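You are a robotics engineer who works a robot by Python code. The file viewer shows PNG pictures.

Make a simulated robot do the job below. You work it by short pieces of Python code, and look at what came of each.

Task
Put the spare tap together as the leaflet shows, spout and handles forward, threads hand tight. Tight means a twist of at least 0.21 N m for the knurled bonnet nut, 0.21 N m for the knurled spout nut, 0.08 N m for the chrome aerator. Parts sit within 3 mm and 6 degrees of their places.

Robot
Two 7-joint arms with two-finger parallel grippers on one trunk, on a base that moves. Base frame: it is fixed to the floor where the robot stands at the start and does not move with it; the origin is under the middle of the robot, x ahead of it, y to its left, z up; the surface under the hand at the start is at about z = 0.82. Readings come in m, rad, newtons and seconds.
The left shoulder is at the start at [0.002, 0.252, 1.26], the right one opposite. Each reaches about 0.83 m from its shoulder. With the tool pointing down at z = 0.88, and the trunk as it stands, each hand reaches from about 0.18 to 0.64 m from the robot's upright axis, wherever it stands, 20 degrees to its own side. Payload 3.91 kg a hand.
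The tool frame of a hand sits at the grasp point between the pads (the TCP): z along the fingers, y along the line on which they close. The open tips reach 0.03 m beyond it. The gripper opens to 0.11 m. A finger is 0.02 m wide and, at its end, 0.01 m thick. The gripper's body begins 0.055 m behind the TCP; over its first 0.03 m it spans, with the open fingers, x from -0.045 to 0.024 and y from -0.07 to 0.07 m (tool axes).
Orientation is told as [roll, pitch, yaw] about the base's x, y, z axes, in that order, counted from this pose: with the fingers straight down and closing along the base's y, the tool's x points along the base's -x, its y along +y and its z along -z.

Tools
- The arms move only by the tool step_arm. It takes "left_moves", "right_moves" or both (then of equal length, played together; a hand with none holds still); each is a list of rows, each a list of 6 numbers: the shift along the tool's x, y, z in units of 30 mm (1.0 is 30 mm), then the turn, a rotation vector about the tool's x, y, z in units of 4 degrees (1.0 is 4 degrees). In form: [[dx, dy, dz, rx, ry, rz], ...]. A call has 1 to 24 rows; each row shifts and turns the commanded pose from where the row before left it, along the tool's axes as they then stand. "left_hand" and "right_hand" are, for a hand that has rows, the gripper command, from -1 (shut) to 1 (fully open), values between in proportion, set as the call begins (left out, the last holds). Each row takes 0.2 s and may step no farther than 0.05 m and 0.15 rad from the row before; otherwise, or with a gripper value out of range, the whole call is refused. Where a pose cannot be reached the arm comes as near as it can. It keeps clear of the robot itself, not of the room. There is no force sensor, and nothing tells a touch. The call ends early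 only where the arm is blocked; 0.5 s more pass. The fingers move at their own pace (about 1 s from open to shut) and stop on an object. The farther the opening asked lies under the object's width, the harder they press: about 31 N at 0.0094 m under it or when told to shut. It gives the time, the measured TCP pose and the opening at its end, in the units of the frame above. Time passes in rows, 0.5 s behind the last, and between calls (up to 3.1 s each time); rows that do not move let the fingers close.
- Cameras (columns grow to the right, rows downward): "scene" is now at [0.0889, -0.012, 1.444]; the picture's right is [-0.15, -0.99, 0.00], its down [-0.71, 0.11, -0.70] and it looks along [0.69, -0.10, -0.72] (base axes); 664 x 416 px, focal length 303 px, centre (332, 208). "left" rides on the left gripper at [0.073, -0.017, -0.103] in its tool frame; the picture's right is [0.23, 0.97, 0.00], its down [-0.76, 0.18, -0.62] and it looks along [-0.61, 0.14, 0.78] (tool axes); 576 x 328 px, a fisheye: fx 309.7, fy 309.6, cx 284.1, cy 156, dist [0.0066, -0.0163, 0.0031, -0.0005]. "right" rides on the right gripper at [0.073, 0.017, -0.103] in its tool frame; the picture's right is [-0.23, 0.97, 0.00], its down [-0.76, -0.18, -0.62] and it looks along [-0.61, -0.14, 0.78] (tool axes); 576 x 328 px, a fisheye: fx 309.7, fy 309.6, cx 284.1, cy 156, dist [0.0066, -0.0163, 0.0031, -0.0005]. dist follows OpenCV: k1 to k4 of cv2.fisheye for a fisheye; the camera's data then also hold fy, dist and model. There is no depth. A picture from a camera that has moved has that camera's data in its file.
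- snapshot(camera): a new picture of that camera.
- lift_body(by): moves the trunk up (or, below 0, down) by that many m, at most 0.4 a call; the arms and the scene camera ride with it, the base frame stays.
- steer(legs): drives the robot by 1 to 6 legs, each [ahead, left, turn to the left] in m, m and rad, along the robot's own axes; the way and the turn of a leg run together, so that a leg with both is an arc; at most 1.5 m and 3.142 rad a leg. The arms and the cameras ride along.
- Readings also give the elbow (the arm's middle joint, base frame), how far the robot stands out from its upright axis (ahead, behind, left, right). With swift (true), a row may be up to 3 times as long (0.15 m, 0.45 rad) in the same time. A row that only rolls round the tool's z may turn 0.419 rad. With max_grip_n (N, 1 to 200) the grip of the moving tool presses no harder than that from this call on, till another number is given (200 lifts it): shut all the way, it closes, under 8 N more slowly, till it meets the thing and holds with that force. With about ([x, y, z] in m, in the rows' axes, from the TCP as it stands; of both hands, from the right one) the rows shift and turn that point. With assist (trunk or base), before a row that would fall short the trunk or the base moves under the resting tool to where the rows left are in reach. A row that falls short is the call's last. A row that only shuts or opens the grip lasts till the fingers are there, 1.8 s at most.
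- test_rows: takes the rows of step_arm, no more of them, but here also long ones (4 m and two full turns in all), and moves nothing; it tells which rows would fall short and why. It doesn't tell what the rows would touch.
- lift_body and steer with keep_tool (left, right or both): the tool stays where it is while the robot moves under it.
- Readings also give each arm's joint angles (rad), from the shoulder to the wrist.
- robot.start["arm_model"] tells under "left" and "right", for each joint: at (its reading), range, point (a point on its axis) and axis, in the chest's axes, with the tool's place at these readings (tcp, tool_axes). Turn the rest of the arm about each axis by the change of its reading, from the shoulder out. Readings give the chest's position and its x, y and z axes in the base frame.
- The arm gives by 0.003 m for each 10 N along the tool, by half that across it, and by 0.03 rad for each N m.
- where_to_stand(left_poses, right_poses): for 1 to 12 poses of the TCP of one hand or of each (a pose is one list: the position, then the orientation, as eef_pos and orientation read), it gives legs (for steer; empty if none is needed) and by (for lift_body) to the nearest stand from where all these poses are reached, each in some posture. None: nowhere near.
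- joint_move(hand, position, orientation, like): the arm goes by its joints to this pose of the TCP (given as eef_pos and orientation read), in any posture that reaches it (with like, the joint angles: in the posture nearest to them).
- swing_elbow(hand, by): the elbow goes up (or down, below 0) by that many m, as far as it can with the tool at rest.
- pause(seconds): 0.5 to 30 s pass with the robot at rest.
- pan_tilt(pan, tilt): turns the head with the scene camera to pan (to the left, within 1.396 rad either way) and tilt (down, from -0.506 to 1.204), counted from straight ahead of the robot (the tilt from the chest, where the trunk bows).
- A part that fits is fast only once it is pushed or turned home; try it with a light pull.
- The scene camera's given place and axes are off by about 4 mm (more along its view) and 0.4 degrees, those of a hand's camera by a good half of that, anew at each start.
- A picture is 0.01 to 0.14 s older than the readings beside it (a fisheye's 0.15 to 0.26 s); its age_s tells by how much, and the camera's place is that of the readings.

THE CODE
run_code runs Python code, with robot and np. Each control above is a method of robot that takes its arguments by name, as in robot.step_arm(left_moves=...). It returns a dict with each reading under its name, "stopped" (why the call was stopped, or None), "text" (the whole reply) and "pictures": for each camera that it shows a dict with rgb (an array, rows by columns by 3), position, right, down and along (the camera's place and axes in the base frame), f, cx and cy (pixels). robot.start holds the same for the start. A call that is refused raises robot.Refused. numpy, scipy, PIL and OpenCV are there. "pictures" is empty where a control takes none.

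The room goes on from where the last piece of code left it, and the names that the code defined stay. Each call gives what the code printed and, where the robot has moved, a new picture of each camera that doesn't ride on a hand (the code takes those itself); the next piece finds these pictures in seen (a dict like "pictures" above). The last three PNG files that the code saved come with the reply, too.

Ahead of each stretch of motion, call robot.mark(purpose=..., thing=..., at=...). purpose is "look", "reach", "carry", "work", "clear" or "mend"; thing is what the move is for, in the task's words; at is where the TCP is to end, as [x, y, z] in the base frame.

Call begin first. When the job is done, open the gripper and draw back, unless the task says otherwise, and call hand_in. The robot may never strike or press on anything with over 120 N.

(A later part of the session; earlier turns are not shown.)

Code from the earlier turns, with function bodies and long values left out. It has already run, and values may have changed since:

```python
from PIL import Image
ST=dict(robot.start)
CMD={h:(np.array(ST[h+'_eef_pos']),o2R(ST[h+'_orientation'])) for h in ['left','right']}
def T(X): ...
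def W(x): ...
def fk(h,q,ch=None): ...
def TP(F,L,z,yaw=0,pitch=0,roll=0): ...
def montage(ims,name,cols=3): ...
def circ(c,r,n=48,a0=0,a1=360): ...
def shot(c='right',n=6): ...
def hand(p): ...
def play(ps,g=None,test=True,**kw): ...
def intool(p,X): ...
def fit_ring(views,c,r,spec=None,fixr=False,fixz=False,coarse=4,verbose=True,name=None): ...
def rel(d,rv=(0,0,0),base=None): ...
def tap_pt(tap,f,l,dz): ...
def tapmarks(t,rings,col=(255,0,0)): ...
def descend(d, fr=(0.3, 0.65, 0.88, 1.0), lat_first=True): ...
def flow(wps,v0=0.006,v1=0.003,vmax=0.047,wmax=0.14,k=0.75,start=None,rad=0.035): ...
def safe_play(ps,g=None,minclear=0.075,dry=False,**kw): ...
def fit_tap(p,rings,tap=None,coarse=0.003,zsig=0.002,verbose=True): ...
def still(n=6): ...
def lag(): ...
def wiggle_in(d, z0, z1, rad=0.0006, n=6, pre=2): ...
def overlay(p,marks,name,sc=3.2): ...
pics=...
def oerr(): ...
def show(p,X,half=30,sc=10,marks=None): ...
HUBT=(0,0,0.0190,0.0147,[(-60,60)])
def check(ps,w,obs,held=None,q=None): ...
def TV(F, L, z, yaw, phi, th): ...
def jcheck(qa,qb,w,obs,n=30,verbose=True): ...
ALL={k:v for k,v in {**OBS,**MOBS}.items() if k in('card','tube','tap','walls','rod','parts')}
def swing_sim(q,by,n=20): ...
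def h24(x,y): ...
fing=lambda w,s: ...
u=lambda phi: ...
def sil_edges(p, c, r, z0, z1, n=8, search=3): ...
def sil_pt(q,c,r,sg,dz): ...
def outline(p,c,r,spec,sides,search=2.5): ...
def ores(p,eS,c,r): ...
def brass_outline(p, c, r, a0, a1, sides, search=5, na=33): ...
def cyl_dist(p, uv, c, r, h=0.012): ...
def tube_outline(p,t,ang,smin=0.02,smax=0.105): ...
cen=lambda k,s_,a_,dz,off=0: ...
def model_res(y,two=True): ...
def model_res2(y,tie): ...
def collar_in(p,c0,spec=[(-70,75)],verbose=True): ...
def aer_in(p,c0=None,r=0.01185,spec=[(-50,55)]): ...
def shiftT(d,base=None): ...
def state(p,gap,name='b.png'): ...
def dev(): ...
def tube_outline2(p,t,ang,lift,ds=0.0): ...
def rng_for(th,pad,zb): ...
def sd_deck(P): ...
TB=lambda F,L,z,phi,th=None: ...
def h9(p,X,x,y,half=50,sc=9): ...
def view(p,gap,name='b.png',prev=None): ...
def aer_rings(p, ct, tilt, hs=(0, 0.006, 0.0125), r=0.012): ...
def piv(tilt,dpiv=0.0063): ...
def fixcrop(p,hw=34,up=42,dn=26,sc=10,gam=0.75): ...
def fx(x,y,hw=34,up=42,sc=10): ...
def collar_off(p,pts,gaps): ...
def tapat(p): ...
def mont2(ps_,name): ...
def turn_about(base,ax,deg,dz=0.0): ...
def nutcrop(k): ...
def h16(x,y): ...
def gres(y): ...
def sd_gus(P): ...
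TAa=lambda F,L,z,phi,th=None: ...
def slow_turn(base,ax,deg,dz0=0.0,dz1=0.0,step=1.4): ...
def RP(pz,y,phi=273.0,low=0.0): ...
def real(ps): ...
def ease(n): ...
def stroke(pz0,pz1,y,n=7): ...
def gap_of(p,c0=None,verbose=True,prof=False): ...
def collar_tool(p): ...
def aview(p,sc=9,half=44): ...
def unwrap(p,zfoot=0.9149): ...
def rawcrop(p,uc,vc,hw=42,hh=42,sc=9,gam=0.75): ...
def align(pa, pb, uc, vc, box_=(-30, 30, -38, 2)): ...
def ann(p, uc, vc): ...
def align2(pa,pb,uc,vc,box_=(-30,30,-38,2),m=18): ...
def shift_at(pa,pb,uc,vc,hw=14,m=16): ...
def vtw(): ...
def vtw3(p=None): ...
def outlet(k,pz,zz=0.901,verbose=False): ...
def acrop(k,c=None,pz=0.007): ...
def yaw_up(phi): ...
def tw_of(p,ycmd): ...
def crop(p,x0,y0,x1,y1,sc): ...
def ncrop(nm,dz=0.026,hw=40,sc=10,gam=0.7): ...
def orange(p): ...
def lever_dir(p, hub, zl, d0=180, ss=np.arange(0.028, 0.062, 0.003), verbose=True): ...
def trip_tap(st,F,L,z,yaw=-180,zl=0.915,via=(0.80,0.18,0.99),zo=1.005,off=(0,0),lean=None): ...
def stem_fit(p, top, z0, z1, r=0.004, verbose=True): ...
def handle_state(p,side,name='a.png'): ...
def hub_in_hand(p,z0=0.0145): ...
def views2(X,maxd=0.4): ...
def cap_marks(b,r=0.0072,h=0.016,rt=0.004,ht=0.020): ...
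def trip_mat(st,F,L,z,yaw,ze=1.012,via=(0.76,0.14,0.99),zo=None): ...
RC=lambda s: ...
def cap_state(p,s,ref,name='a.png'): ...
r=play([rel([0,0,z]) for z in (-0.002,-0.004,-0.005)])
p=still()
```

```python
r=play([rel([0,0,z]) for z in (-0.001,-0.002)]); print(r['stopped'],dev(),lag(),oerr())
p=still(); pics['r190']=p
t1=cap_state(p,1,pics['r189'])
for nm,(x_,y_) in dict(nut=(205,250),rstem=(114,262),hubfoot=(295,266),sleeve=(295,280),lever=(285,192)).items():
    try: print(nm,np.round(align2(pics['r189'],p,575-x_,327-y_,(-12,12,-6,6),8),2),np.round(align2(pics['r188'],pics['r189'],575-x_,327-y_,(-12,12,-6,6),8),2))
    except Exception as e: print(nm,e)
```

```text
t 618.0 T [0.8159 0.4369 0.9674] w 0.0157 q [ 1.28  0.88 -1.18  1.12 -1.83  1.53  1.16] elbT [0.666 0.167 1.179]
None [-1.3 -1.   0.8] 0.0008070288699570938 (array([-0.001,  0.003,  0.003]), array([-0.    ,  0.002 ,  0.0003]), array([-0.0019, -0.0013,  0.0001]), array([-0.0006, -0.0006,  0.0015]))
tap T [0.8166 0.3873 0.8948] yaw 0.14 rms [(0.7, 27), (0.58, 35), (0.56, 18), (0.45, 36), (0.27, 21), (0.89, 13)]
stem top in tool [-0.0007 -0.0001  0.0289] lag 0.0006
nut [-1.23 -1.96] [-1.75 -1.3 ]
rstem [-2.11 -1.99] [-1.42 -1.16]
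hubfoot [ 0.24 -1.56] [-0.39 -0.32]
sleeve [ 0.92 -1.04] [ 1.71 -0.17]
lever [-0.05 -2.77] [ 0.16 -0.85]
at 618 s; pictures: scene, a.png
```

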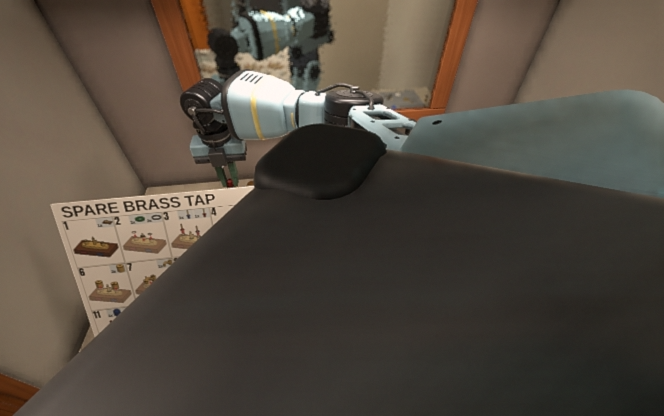

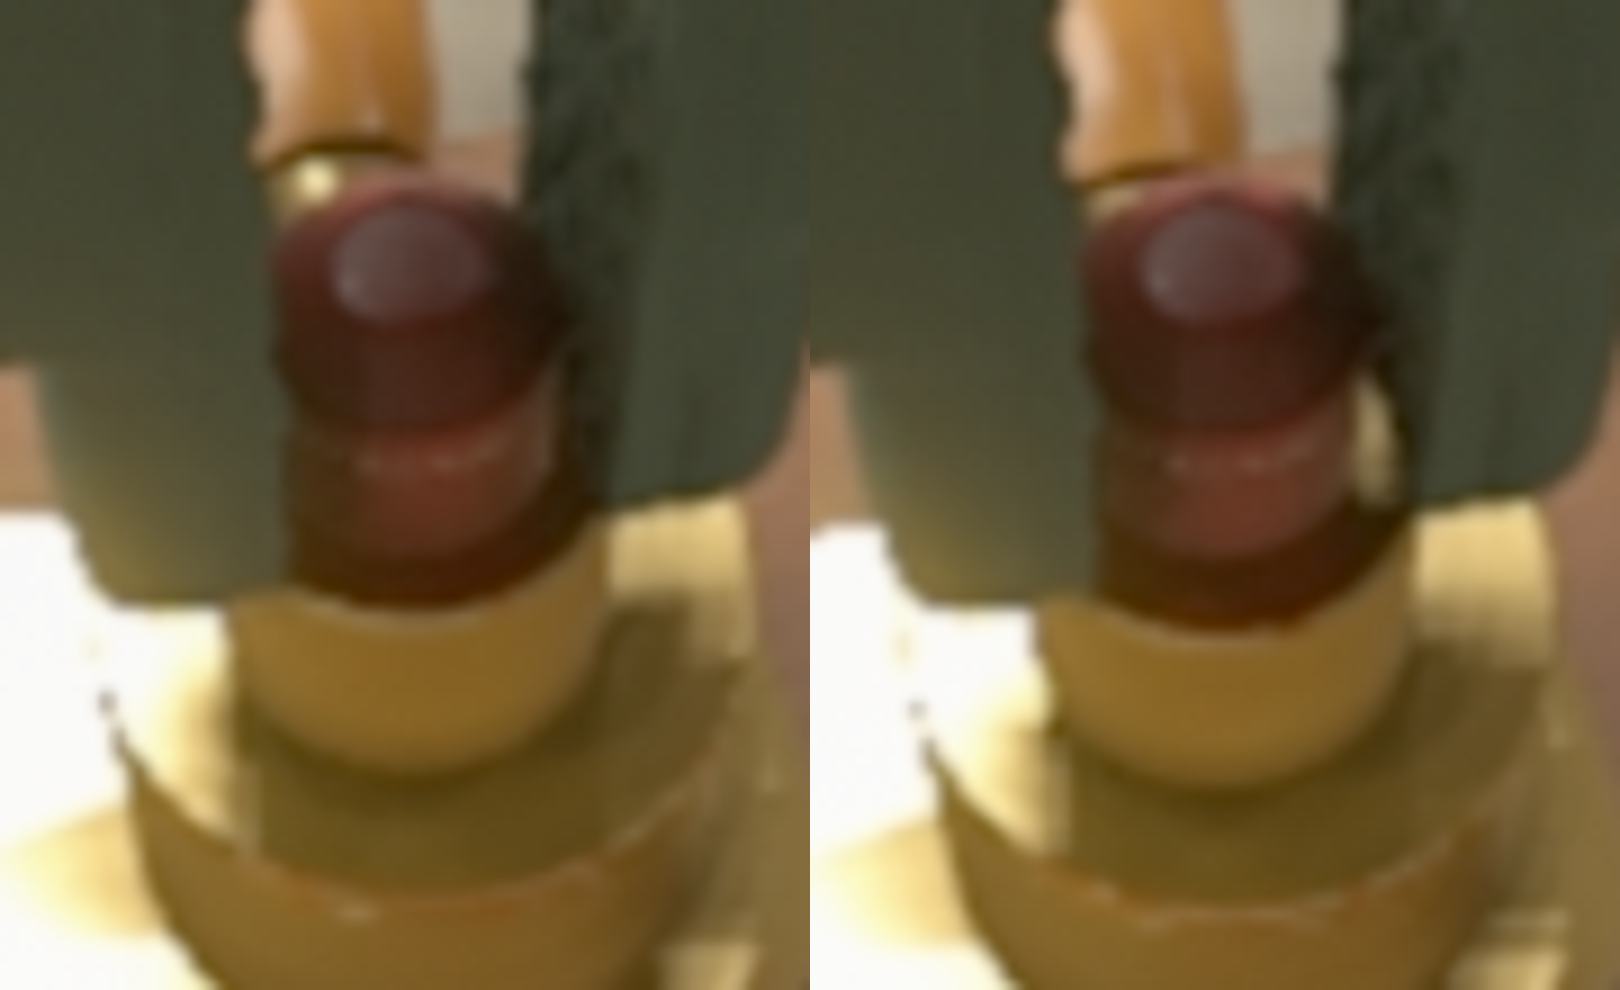

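```python
r=play([rel([0,0,z]) for z in (0.002,0.005,0.008,0.0105,0.0118)],g=0.0,max_grip_n=200); print(r['stopped'],dev(),lag(),oerr())
p=still(); pics['r191']=p
t1=cap_state(p,1,pics['r188'])
def shifts(pa,pb,pts):
    for nm,(x_,y_) in pts.items():
        try: print('  ',nm,np.round(align2(pa,pb,575-x_,327-y_,(-12,12,-6,6),8),2),end='')
        except Exception as e: print('  ',nm,'?',end='')
    print()
PTS=dict(nut=(205,250),rstem=(114,262),hubfoot=(295,266),lever=(285,192),cap=(296,212))
shifts(pics['r188'],p,PTS)
```

```text
t 619.6 T [0.8181 0.438  0.963 ] w 0.0157 q [ 1.27  0.88 -1.18  1.11 -1.84  1.51  1.15] elbT [0.666 0.169 1.175]
None [-0.5 -0.1  8. ] 0.007958596586188582 (array([0.006, 0.002, 0.004]), array([0.0041, 0.004 , 0.0022]), array([ 0.0003, -0.0002,  0.0075]), array([-0.0013, -0.0001,  0.0084]))
tap T [0.8175 0.3874 0.8948] yaw -0.36 rms [(0.73, 11), (0.7, 48), (0.79, 25), (0.55, 39), (0.5, 21), (0.59, 14)]
stem top in tool [0.0004 0.0004 0.0247] lag 0.008
   nut [1.27 1.03]   rstem [1.15 0.38]   hubfoot [0.7  0.44]   lever [0.65 0.65]   cap [0.12 0.  ]
at 620 s; pictures: scene, a.png
```

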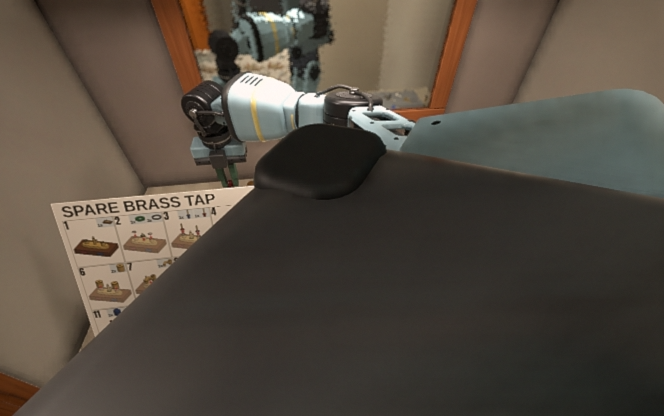

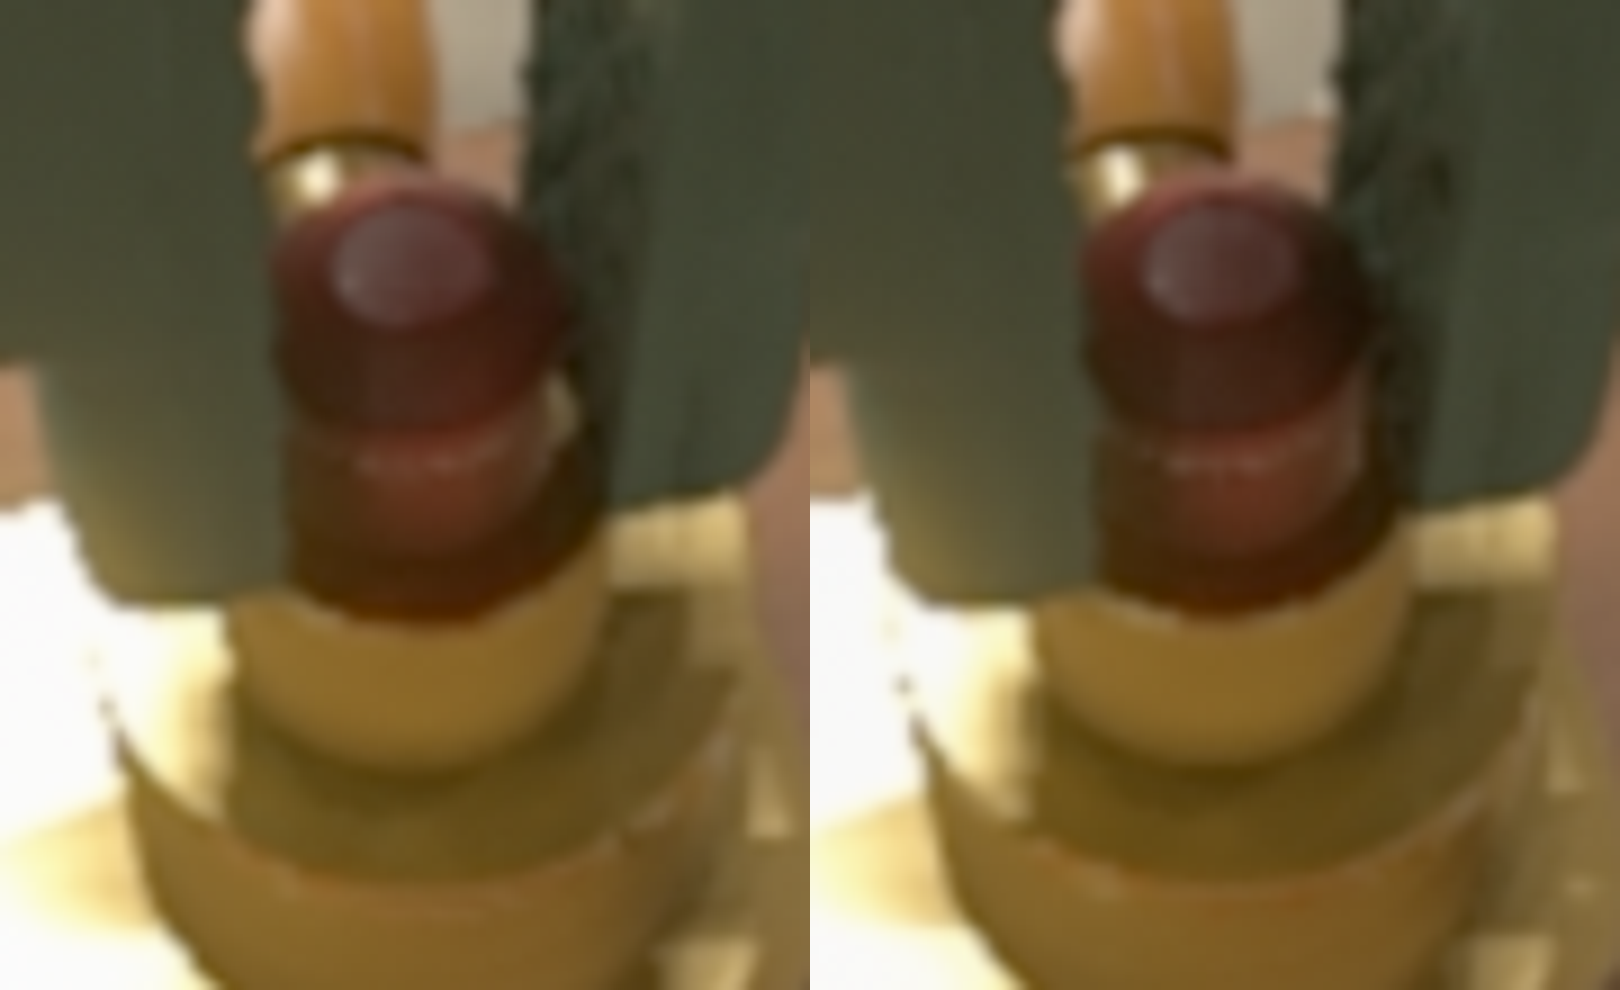

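```python
r=play([rel([0,0,z]) for z in (-0.003,-0.007,-0.0095,-0.0105)]); print(r['stopped'],dev(),lag(),oerr())
p=still(); pics['r192']=p
t1=cap_state(p,1,pics['r191'])
shifts(pics['r191'],p,PTS); shifts(pics['r189'],p,PTS)
```

```text
t 621.0 T [0.8181 0.438  0.9629] w 0.0157 q [ 1.28  0.88 -1.17  1.13 -1.83  1.52  1.16] elbT [0.666 0.168 1.179]
None [ 0.1  0.1 -3.1] -0.0031144032900984886 (array([0.001, 0.001, 0.001]), array([0.0025, 0.0007, 0.0025]), array([ 0.0003, -0.0002, -0.0031]), array([-0.0002,  0.0003, -0.0031]))
tap T [0.8188 0.3868 0.8948] yaw -0.24 rms [(0.83, 15), (0.7, 48), (0.81, 29), (0.54, 38), (0.55, 22), (0.56, 16)]
stem top in tool [0.0004 0.0005 0.0246] lag -0.0032
   nut [-0.12 -0.29]   rstem [-0.13 -0.11]   hubfoot [-0.03  0.16]   lever [-0.06 -0.14]   cap [-0.13  0.03]
   nut [2.88 1.99]   rstem [1.94 1.5 ]   hubfoot [1.09 0.95]   lever [0.36 1.32]   cap [-0.23  0.06]
at 622 s; pictures: scene, a.png
```

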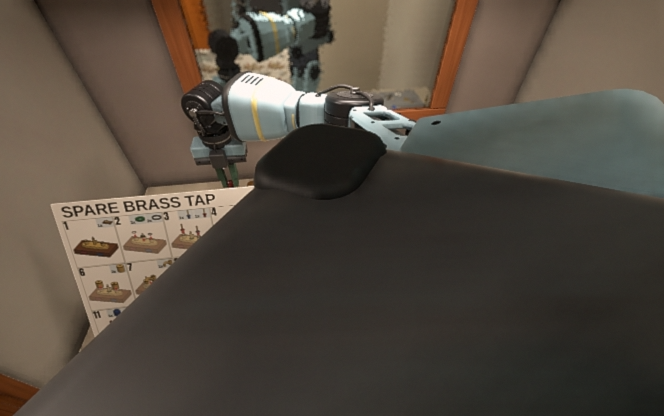

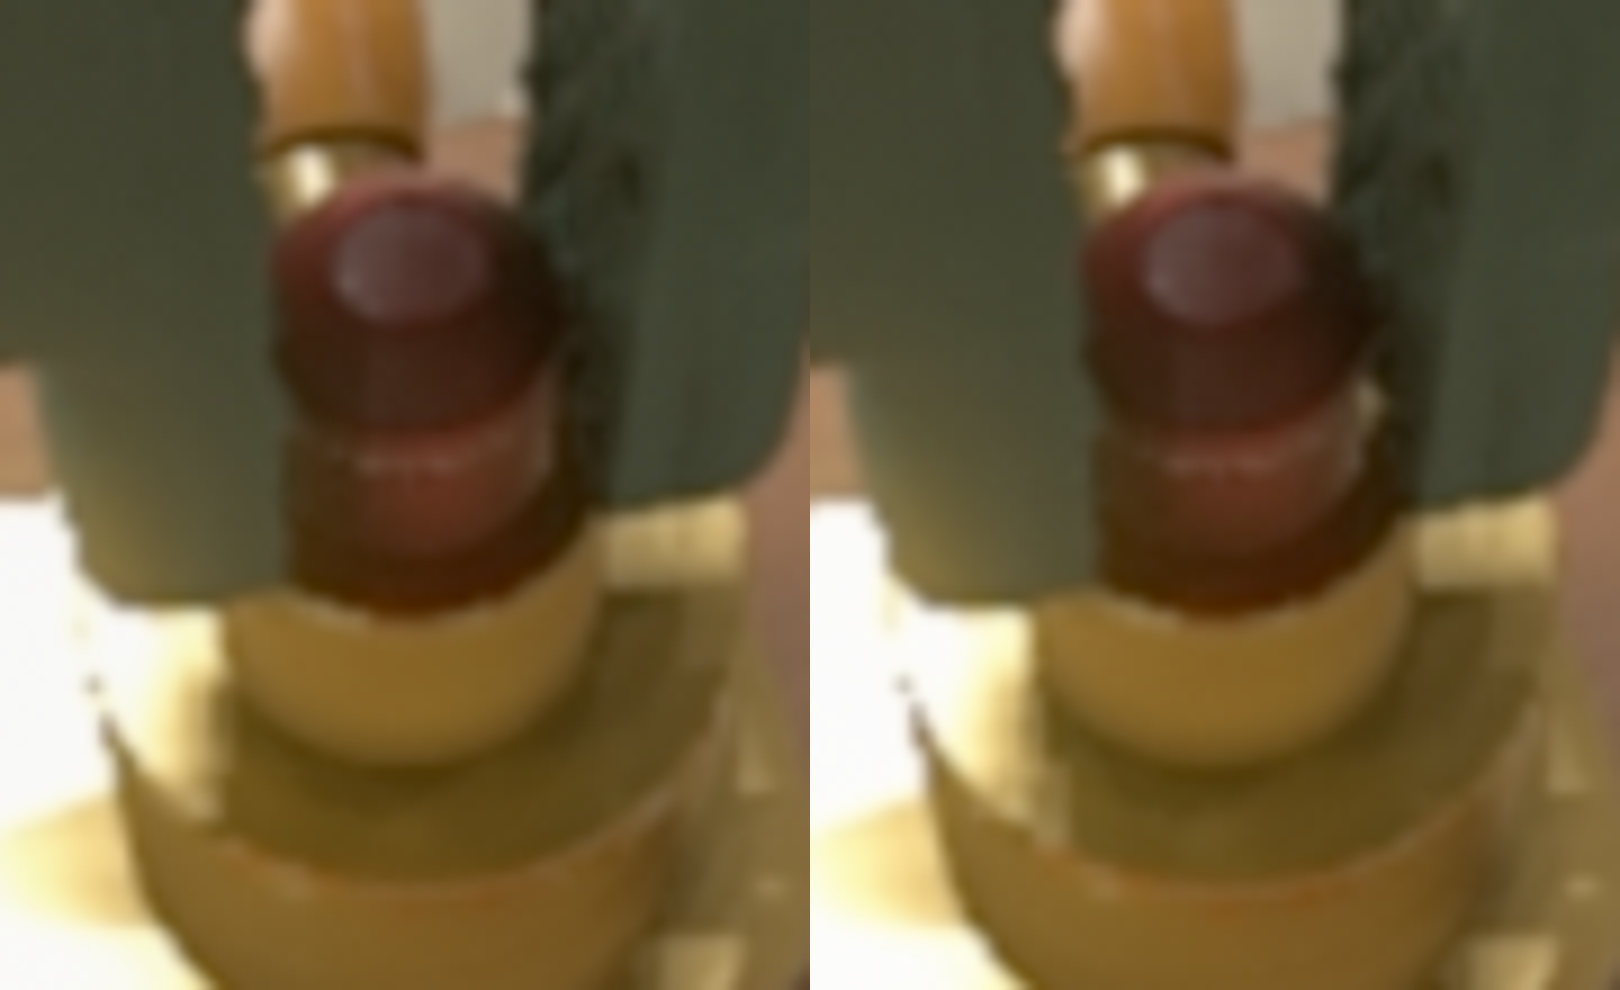

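```python
robot.mark(purpose='clear',thing='red cap',at=[float(x) for x in rel([0,0,-0.025])[0]])
r=play([rel([0,0,0.0025])]); print(dev())
c=T(CMD['right'][0])
robot.mark(purpose='reach',thing='second handle',at=[float(x) for x in W([0.8175,0.3375,0.9445])])
ps=[CMD['right']]+flow([TP(c[0],c[1],1.0,-180),TP(0.8178,0.3378,1.0,-180),TP(0.8178,0.3378,0.972,-180)],rad=0.02); ps+=[ps[-1]]
print(np.round([T(x[0]) for x in ps],4))
r=safe_play(ps,g=0.033); print(r['stopped'],dev())
p=still(); pics['r193']=p
RD=[(0,-0.051,0.0145,0.021,[(-100,100)]),(0,-0.051,0.0432,0.0037,[(0,360)]),(0,0.051,0.0145,0.021,[(-100,100)]),(0,-0.051,0.0352,0.0117,[(-130,130)]),(0,0.051,0.0352,0.0117,[(-70,70)]),HUBT]
t1=fit_tap(p,RD,dict(c=W([0.8178,0.3876,0.8948]),yaw=0.0),coarse=0.003,zsig=0.00005)
S=tap_pt(t1,0,-0.051,0.0352); dS=intool(p,S); print(dS)
for s in(1,-1): print(lever_dir(p,tap_pt(t1,0,s*0.051,0),tap_pt(t1,0,0,0.0285)[2]))
overlay(p,tapmarks(t1,RD),'a.png')
```

```text
t 621.9 T [0.8182 0.4381 0.9629] w 0.0157 q [ 1.27  0.88 -1.17  1.12 -1.83  1.52  1.15] elbT [0.666 0.168 1.179]
[ 0.   0.  -0.3]
[[0.8178 0.4382 0.9635]
 [0.8178 0.4382 0.9692]
 [0.8178 0.437  0.9819]
 [0.8178 0.4162 0.9978]
 [0.8178 0.3745 0.9995]
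 [0.8178 0.3442 0.9934]
 [0.8178 0.3378 0.9812]
 [0.8178 0.3378 0.9749]
 [0.8178 0.3378 0.972 ]
 [0.8178 0.3378 0.972 ]]
end q [ 1.17  1.18 -1.15  1.41 -1.75  1.48  1.16] elb [0.668 0.07  1.196] min clear 0.106 at row 0 max j2 1.19 min margin [1.67 1.28 1.39 1.08 1.03 0.42 1.83] err 0.0
rows 10
t 624.3 T [0.8182 0.3367 0.9711] w 0.0326 q [ 1.16  1.18 -1.14  1.41 -1.75  1.48  1.16] elbT [0.669 0.066 1.195]
None [ 0.5 -0.8 -0.7]
tap T [0.8186 0.3868 0.8948] yaw -0.12 rms [(0.78, 22), (0.6, 46), (0.79, 21), (0.46, 34), (0.77, 15), (0.35, 15)]
[-0.0005  0.0012  0.0401]
lever angles [15.9  3.8  3.5  3.3  3.   2.6  2.3  2.2  2.4  2.4  2.5  2.5] r [13.7  9.4  9.7 10.1 10.5 10.7 11.  11.4 11.3 10.8 10.3  9.4]
2.5426809445195158
lever angles [0.2 0.2 0.1 0.1 0.1 0.1 0.2 0.1 0.  0.1 0.2 0.1] r [ 8.9  9.4  9.8 10.1 10.5 10.9 11.2 11.4 11.  10.5  9.6  8.6]
0.14301247726905142
at 625 s; pictures: scene, a.png
```

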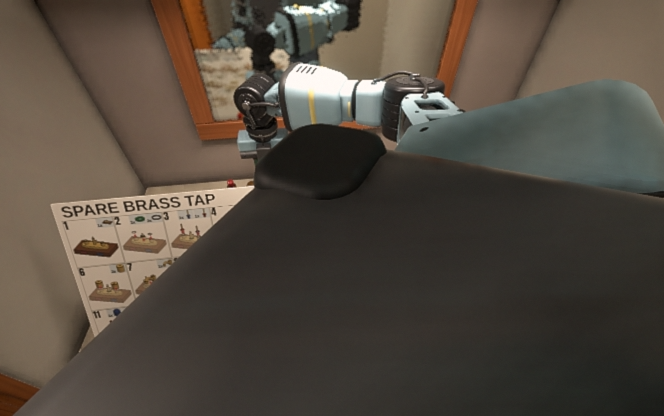

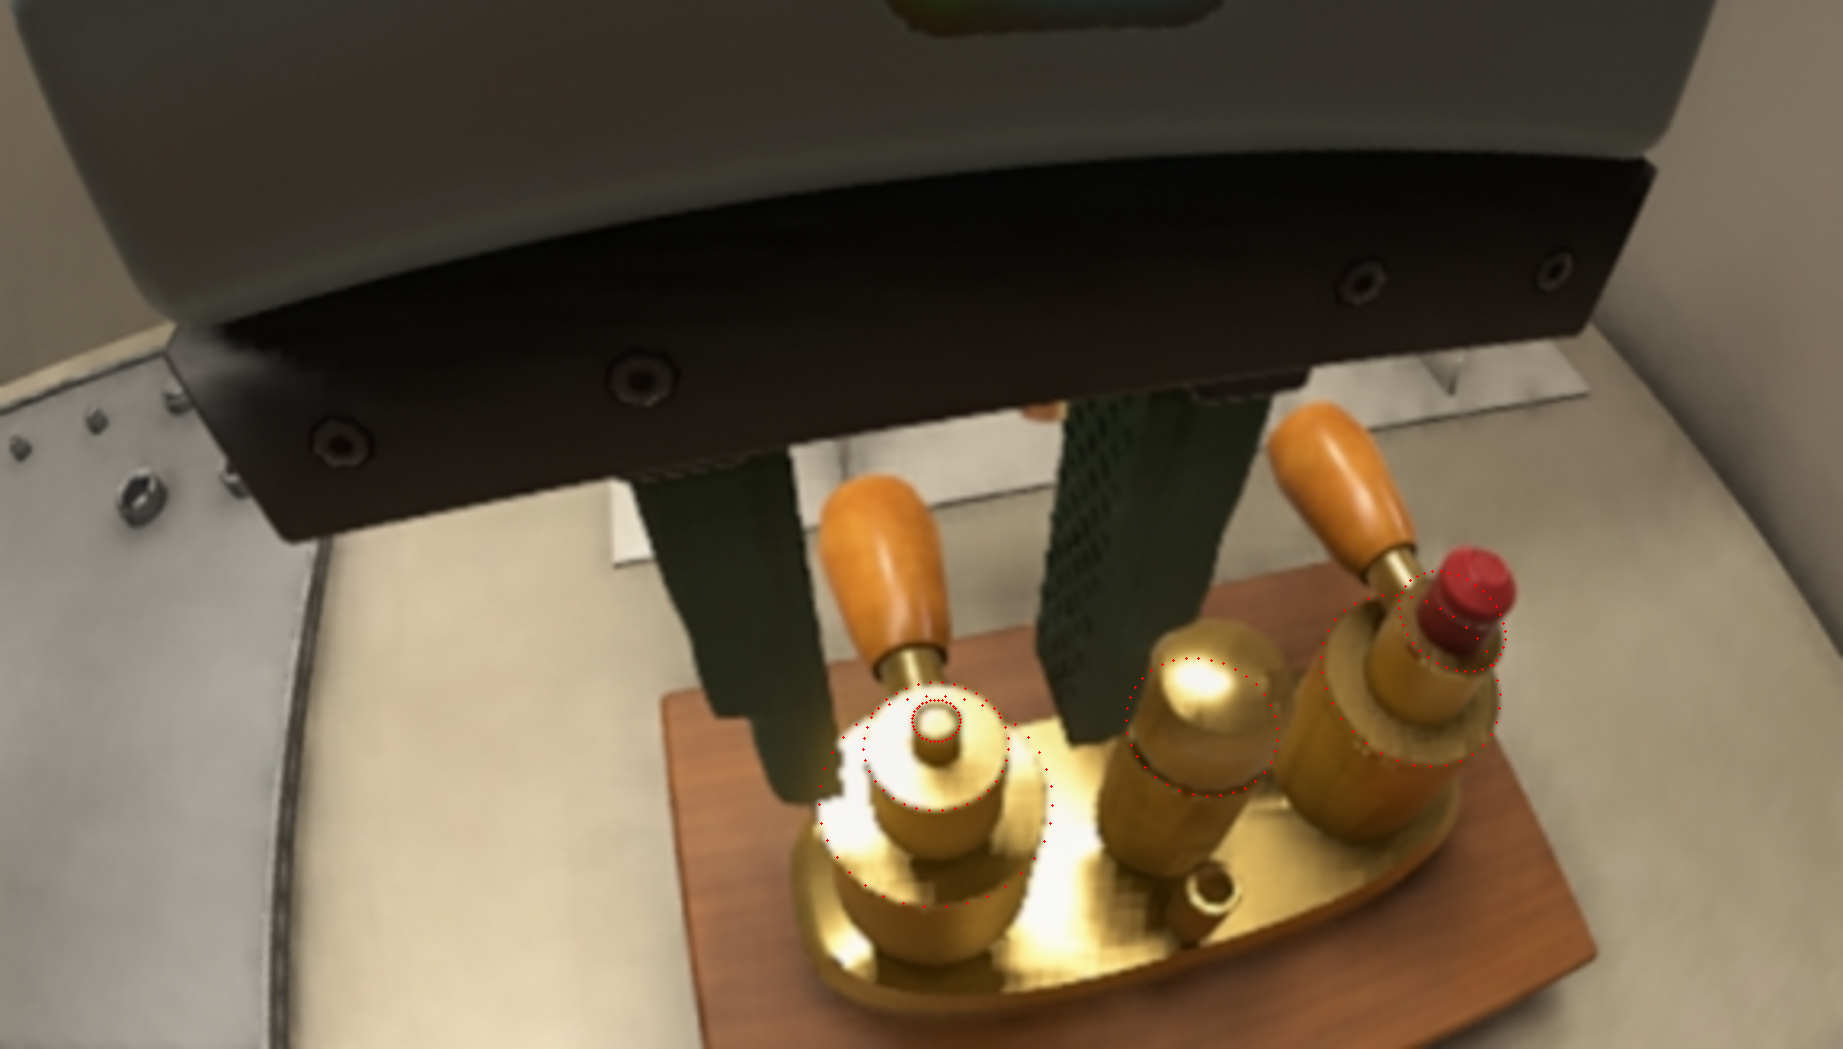

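```python
r=play(descend([-0.0005,0.0012,0.0253])); print(r['stopped'],dev())
robot.mark(purpose='work',thing='second handle',at=[float(x) for x in CMD['right'][0]])
r=play([CMD['right'],CMD['right'],rel([0,0,0.0012])],g=0.0,test=False,max_grip_n=200); print(dev())
p=shot(); pics['r194']=p
r=play([rel([0,0,z]) for z in (0.003,0.0065,0.0085,0.0095)]); print(r['stopped'],dev(),lag(),oerr())
p=still(); pics['r195']=p
PT2=dict(nut=(385,205),redcap=(470,160),hubfoot=(295,248),lever=(285,176),stemtop=(295,196),sleeve=(295,265),sleevefoot=(295,292))
shifts(pics['r194'],p,PT2)
Image.fromarray(np.hstack([crop(pics[k],245,150,345,305,8) for k in ('r194','r195')])).save('a.png')
```

```text
t 625.9 T [0.8164 0.3355 0.9468] w 0.0326 q [ 1.12  1.17 -1.15  1.39 -1.76  1.42  1.15] elbT [0.666 0.073 1.186]
None [-0.8 -0.5  0.3]
t 627.0 T [0.8163 0.3357 0.9469] w 0.023 q [ 1.12  1.17 -1.15  1.4  -1.76  1.42  1.15] elbT [0.666 0.073 1.186]
[-1.  -0.4  1.2]
t 628.1 T [0.817  0.3364 0.943 ] w 0.023 q [ 1.11  1.16 -1.15  1.39 -1.77  1.41  1.15] elbT [0.666 0.071 1.188]
None [-0.6 -0.5  7.2] 0.007219139424851306 (array([0.005, 0.004, 0.004]), array([0.0046, 0.0057, 0.003 ]), array([-0.0003, -0.0002,  0.007 ]), array([-0.001 , -0.0008,  0.0074]))
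   nut [-2.17  4.15]   redcap [-2.21  4.54]   hubfoot [-0.92  3.1 ]   lever [0.07 4.17]   stemtop [0.   4.33]   sleeve [-1.02  3.14]   sleevefoot [0.54 2.16]
at 629 s; pictures: scene, a.png
```

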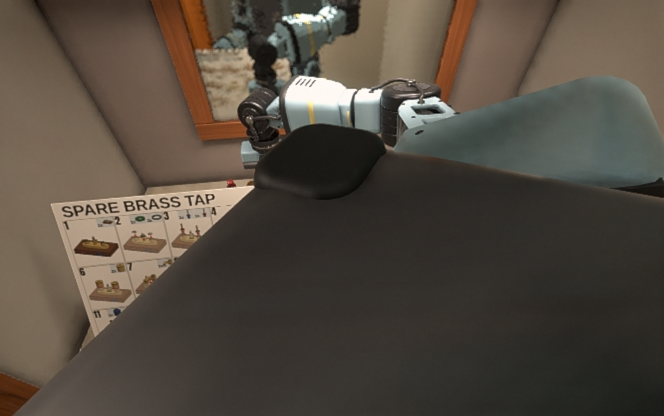

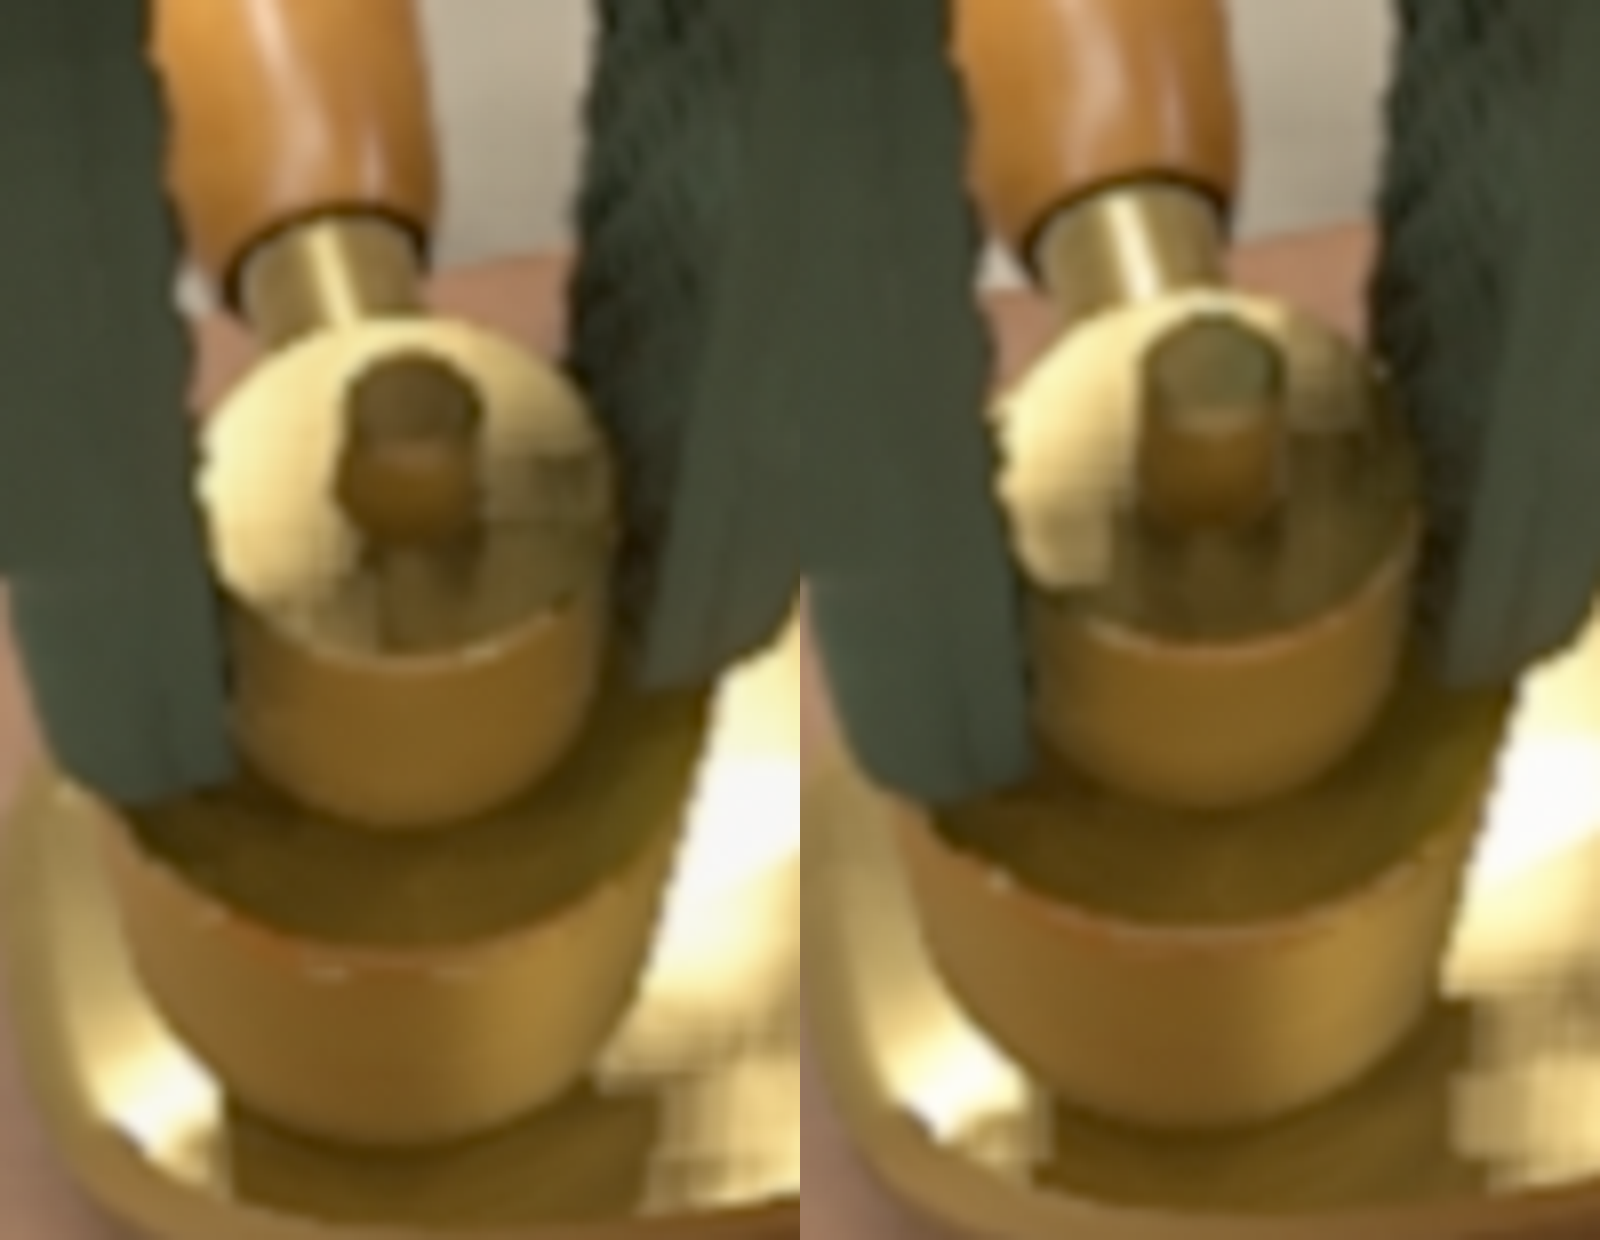

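```python
r=play([rel([0,0,z]) for z in (-0.003,-0.0065,-0.0085,-0.0093)]); print(r['stopped'],dev(),lag(),oerr())
p=still(); pics['r196']=p
shifts(pics['r195'],p,PT2)
Image.fromarray(np.hstack([crop(pics[k],245,150,345,305,8) for k in ('r195','r196')])).save('a.png')
```

```text
t 629.6 T [0.8179 0.3355 0.9457] w 0.023 q [ 1.12  1.17 -1.15  1.39 -1.76  1.42  1.15] elbT [0.666 0.069 1.188]
None [ 0.  -1.1  0.9] 0.0008930988040111165 (array([0.003, 0.   , 0.002]), array([0.0035, 0.0008, 0.001 ]), array([ 0.0006, -0.0011,  0.0004]), array([-0.0005, -0.0011,  0.0014]))
   nut [ 1.23 -2.82]   redcap [ 1.81 -3.52]   hubfoot [ 0.63 -0.93]   lever [-0.02 -0.07]   stemtop [ 0.21 -3.71]   sleeve [-0.2  -2.48]   sleevefoot [ 0.18 -1.62]
at 630 s; pictures: scene, a.png
```

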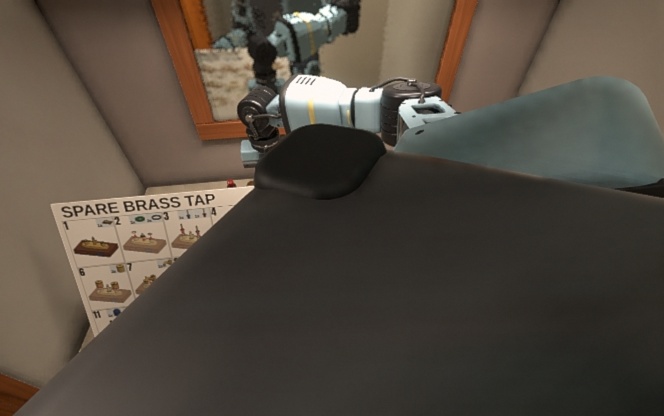

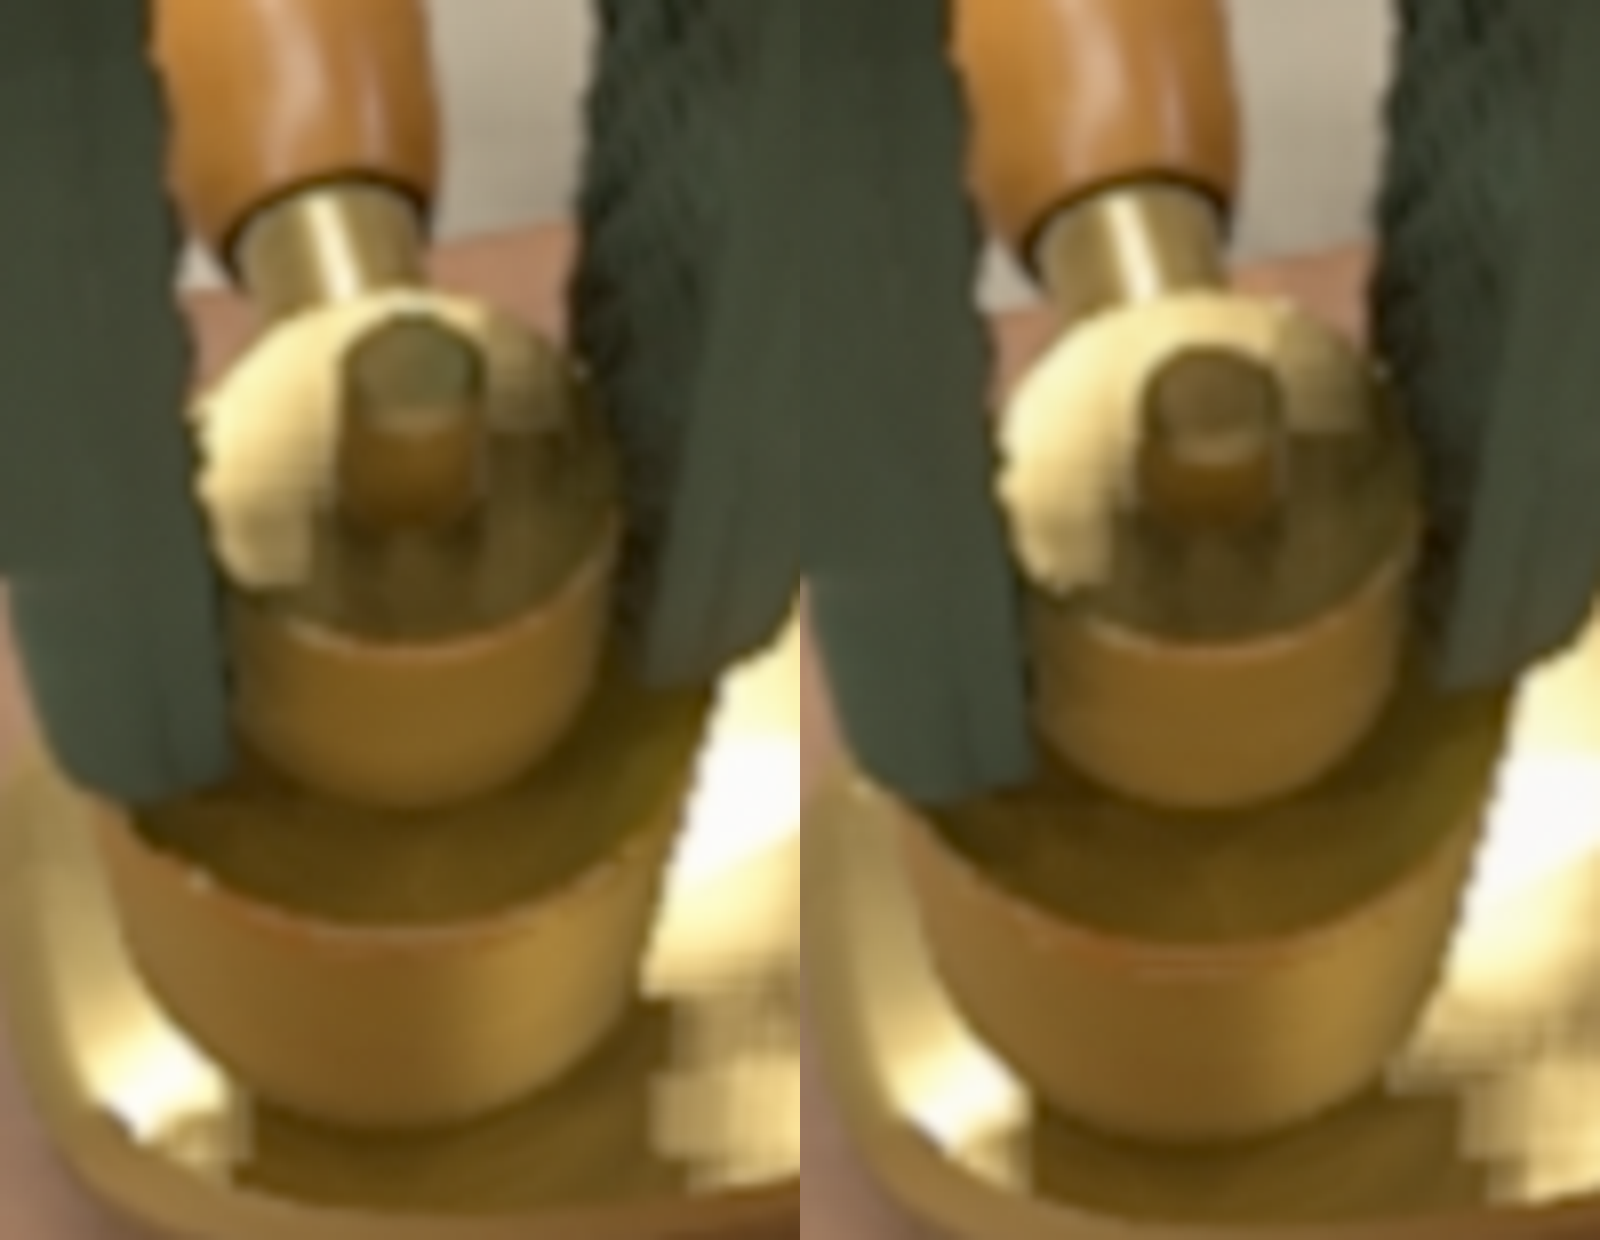

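```python
r=play([rel([0,0,0.002]),rel([0,0,0.0034])]); print(dev())
c=T(CMD['right'][0])
robot.mark(purpose='clear',thing='second handle',at=[float(x) for x in W([c[0],c[1],1.0])])
r=play([CMD['right']],g=0.032,test=False)
p=shot(); pics['r197']=p
robot.mark(purpose='reach',thing='blue cap',at=[float(x) for x in W([0.641,-0.1553,0.861])])
ps=flow([TP(c[0],c[1],1.012,-180),TP(0.77,0.13,0.99,-180),TP(0.6425,-0.1550,0.92,-180),TP(0.6425,-0.1550,0.884,-180)]); ps+=[ps[-1]]
out=check(ps,0.032,ALL); print(len(ps)); print(np.round([T(x[0]) for x in ps[:5]],4))
r=safe_play(ps); print(r['stopped'],dev(),oerr())
p=still(); pics['r198']=p
def zbest(p): return (hand(p)[0][2]+p['tcp_read'][0][2]-0.0011+fk('right',p['q'])[0][2]-0.0011)/3
dzz=hand(p)[0][2]-zbest(p); print('dz',dzz)
b,r_=fit_ring([p],W([0.641,-0.1553,0.826+dzz]),0.0078,[(-65,65)],fixz=True,coarse=6,fixr=True); print(intool(p,b))
c_,r_=fit_ring([p],b+[0,0,0.013],0.008,[(70,290)],fixz=True,coarse=2); print(intool(p,c_))
montage([show(p,b+[0,0,0.009],60,7,[(circ(b,0.0078,30),(255,255,0)),(circ(c_,r_,30),(0,255,255))]),crop(pics['r197'],210,110,390,290,5)],'a.png')
```

```text
t 630.8 T [0.817  0.3358 0.9428] w 0.023 q [ 1.11  1.16 -1.15  1.39 -1.77  1.42  1.15] elbT [0.667 0.075 1.182]
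[-0.4 -0.8  1.5]
t 631.4 T [0.8165 0.3362 0.94  ] w 0.0321 q [ 1.11  1.16 -1.15  1.39 -1.77  1.41  1.15] elbT [0.667 0.071 1.186]
end q [ 1.17  2.22 -2.18  1.78 -1.32  0.52  0.27] elb [ 0.481 -0.169  1.337] min clear 0.133 at row 0 max j2 2.27 min margin [1.79 0.3  0.39 0.54 1.1  0.48 1.83] err 0.0
{'card': (0.0849, 5), 'tube': (0.0255, 0), 'tap': (0.0097, 0), 'walls': (0.0383, 0), 'rod': (0.0629, 16), 'parts': (0.0139, 16)}
arm: card 0.068 lowest 1.057 wall 0.162 max dq [0.07 0.15 0.13 0.13 0.05 0.11 0.15]
18
[[0.8173 0.3366 0.9487]
 [0.8173 0.3366 0.9652]
 [0.8138 0.3213 0.9988]
 [0.8035 0.2764 1.004 ]
 [0.7931 0.231  1.0008]]
end q [ 1.17  2.22 -2.18  1.78 -1.32  0.52  0.27] elb [ 0.481 -0.169  1.337] min clear 0.133 at row 0 max j2 2.27 min margin [1.79 0.3  0.39 0.54 1.1  0.48 1.83] err 0.0
rows 18
t 635.1 T [ 0.6389 -0.1561  0.8834] w 0.0321 q [ 1.2   2.24 -2.19  1.78 -1.33  0.54  0.26] elbT [ 0.474 -0.173  1.334]
None [-3.2 -1.7 -0.4] (array([0.005, 0.002, 0.002]), array([0.0028, 0.0019, 0.0044]), array([-0.0036, -0.0011, -0.0006]), array([-0.0029, -0.0022, -0.0003]))
dz -0.00044489867550689954
ring T [ 0.6413 -0.1552  0.8256] r 0.0078 rms [(0.09, 21)]
[ 0.0003 -0.001   0.0564]
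ring T [ 0.6412 -0.1551  0.8386] r 0.00794 rms [(0.13, 37)]
[ 0.0002 -0.0011  0.0434]
at 636 s; pictures: scene, a.png
```

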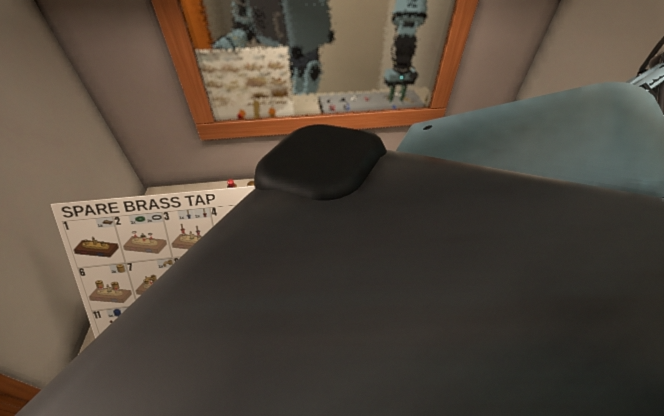

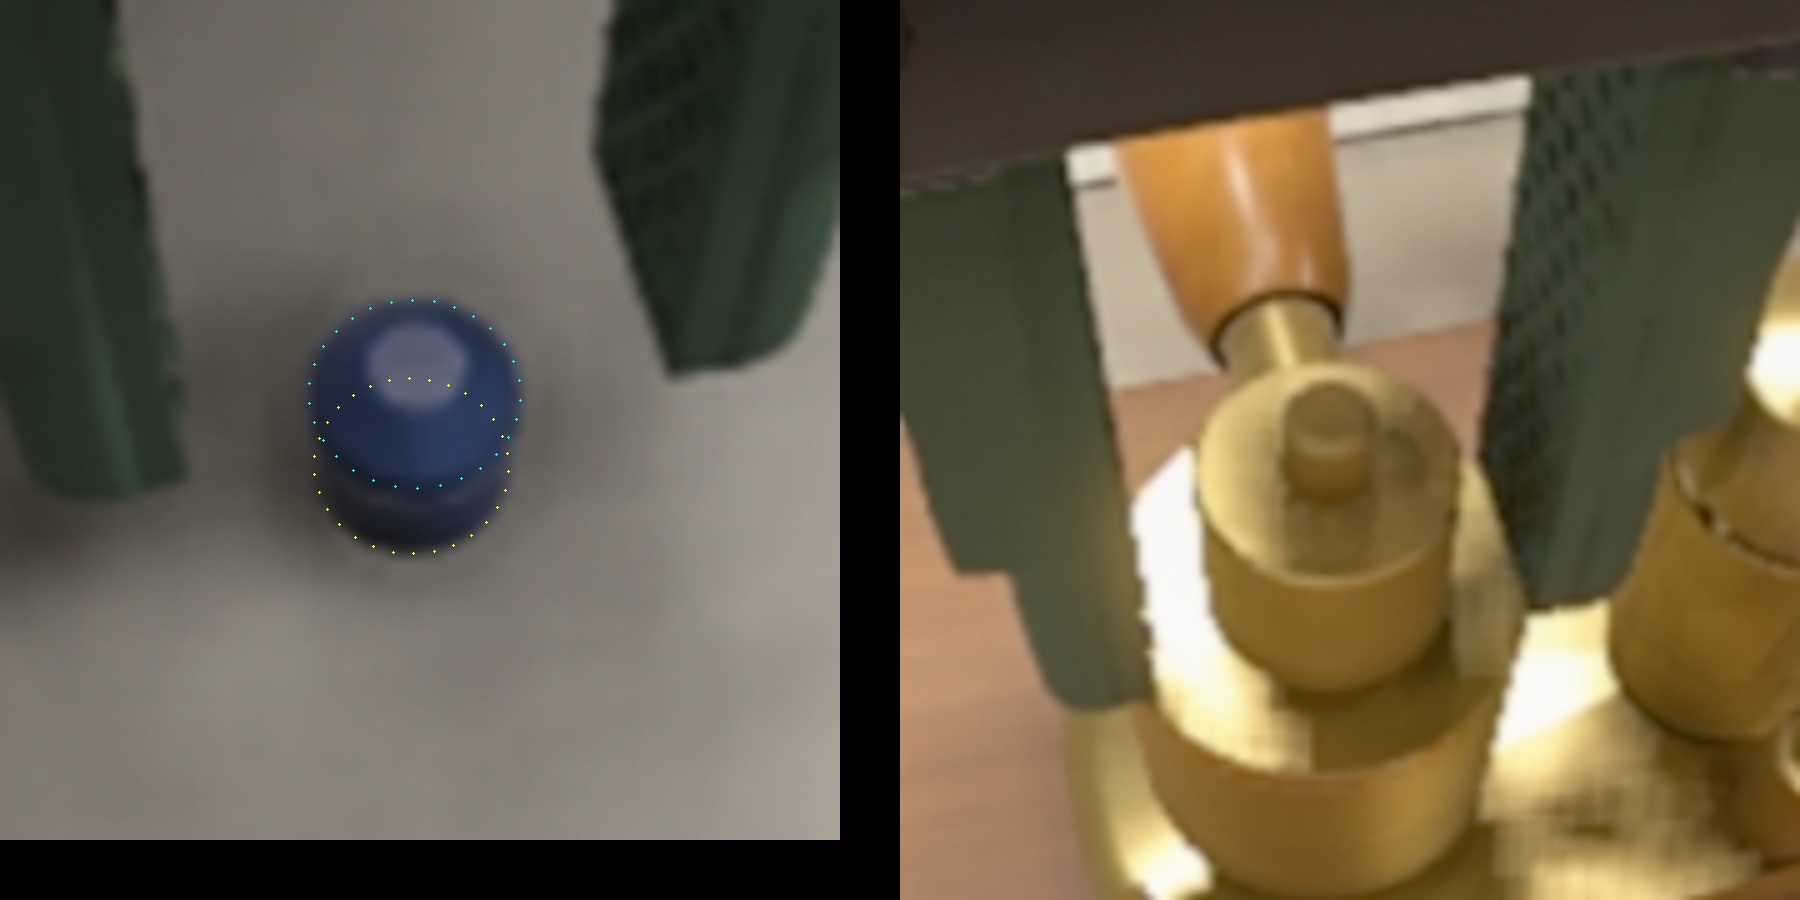

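```python
r=play(descend([0.0003,-0.0010,0.0225]),g=0.024); print(r['stopped'],dev(),lag())
r=play([CMD['right']]*2,g=0.0,test=False,max_grip_n=200); print(r['stopped'],dev())
p=still(); pics['r199']=p; print(ST['right_width'])
dzz=hand(p)[0][2]-zbest(p); print('dz',dzz)
b,r_=fit_ring([p],np.r_[b[:2],0.826+dzz],0.0078,[(-65,65)],fixz=True,coarse=4,fixr=True); print(intool(p,b))
c_,r_=fit_ring([p],b+[0,0,0.013],0.008,[(120,240)],fixz=True,coarse=2,fixr=True); print(intool(p,c_))
Image.fromarray(np.hstack([crop(pics[k],255,175,335,265,10) for k in ('r185','r199')])).save('a.png')
```

```text
t 636.7 T [ 0.6404 -0.1567  0.8606] w 0.0238 q [ 1.23  2.18 -2.26  1.74 -1.33  0.49  0.27] elbT [ 0.486 -0.168  1.32 ]
None [-2.6 -2.6 -0.4] -0.0004394696012003374
t 637.5 T [ 0.6399 -0.1565  0.8606] w 0.0153 q [ 1.23  2.18 -2.26  1.74 -1.33  0.48  0.27] elbT [ 0.486 -0.168  1.32 ]
None [-3.  -2.7 -0.4]
0.0153
dz -0.0005661111313403078
ring T [ 0.6404 -0.1563  0.8254] r 0.0078 rms [(0.14, 19)]
[0.0003 0.0001 0.0337]
ring T [ 0.641  -0.1561  0.8384] r 0.008 rms [(0.48, 20)]
[ 0.0009 -0.0001  0.0207]
at 638 s; pictures: scene, a.png
```

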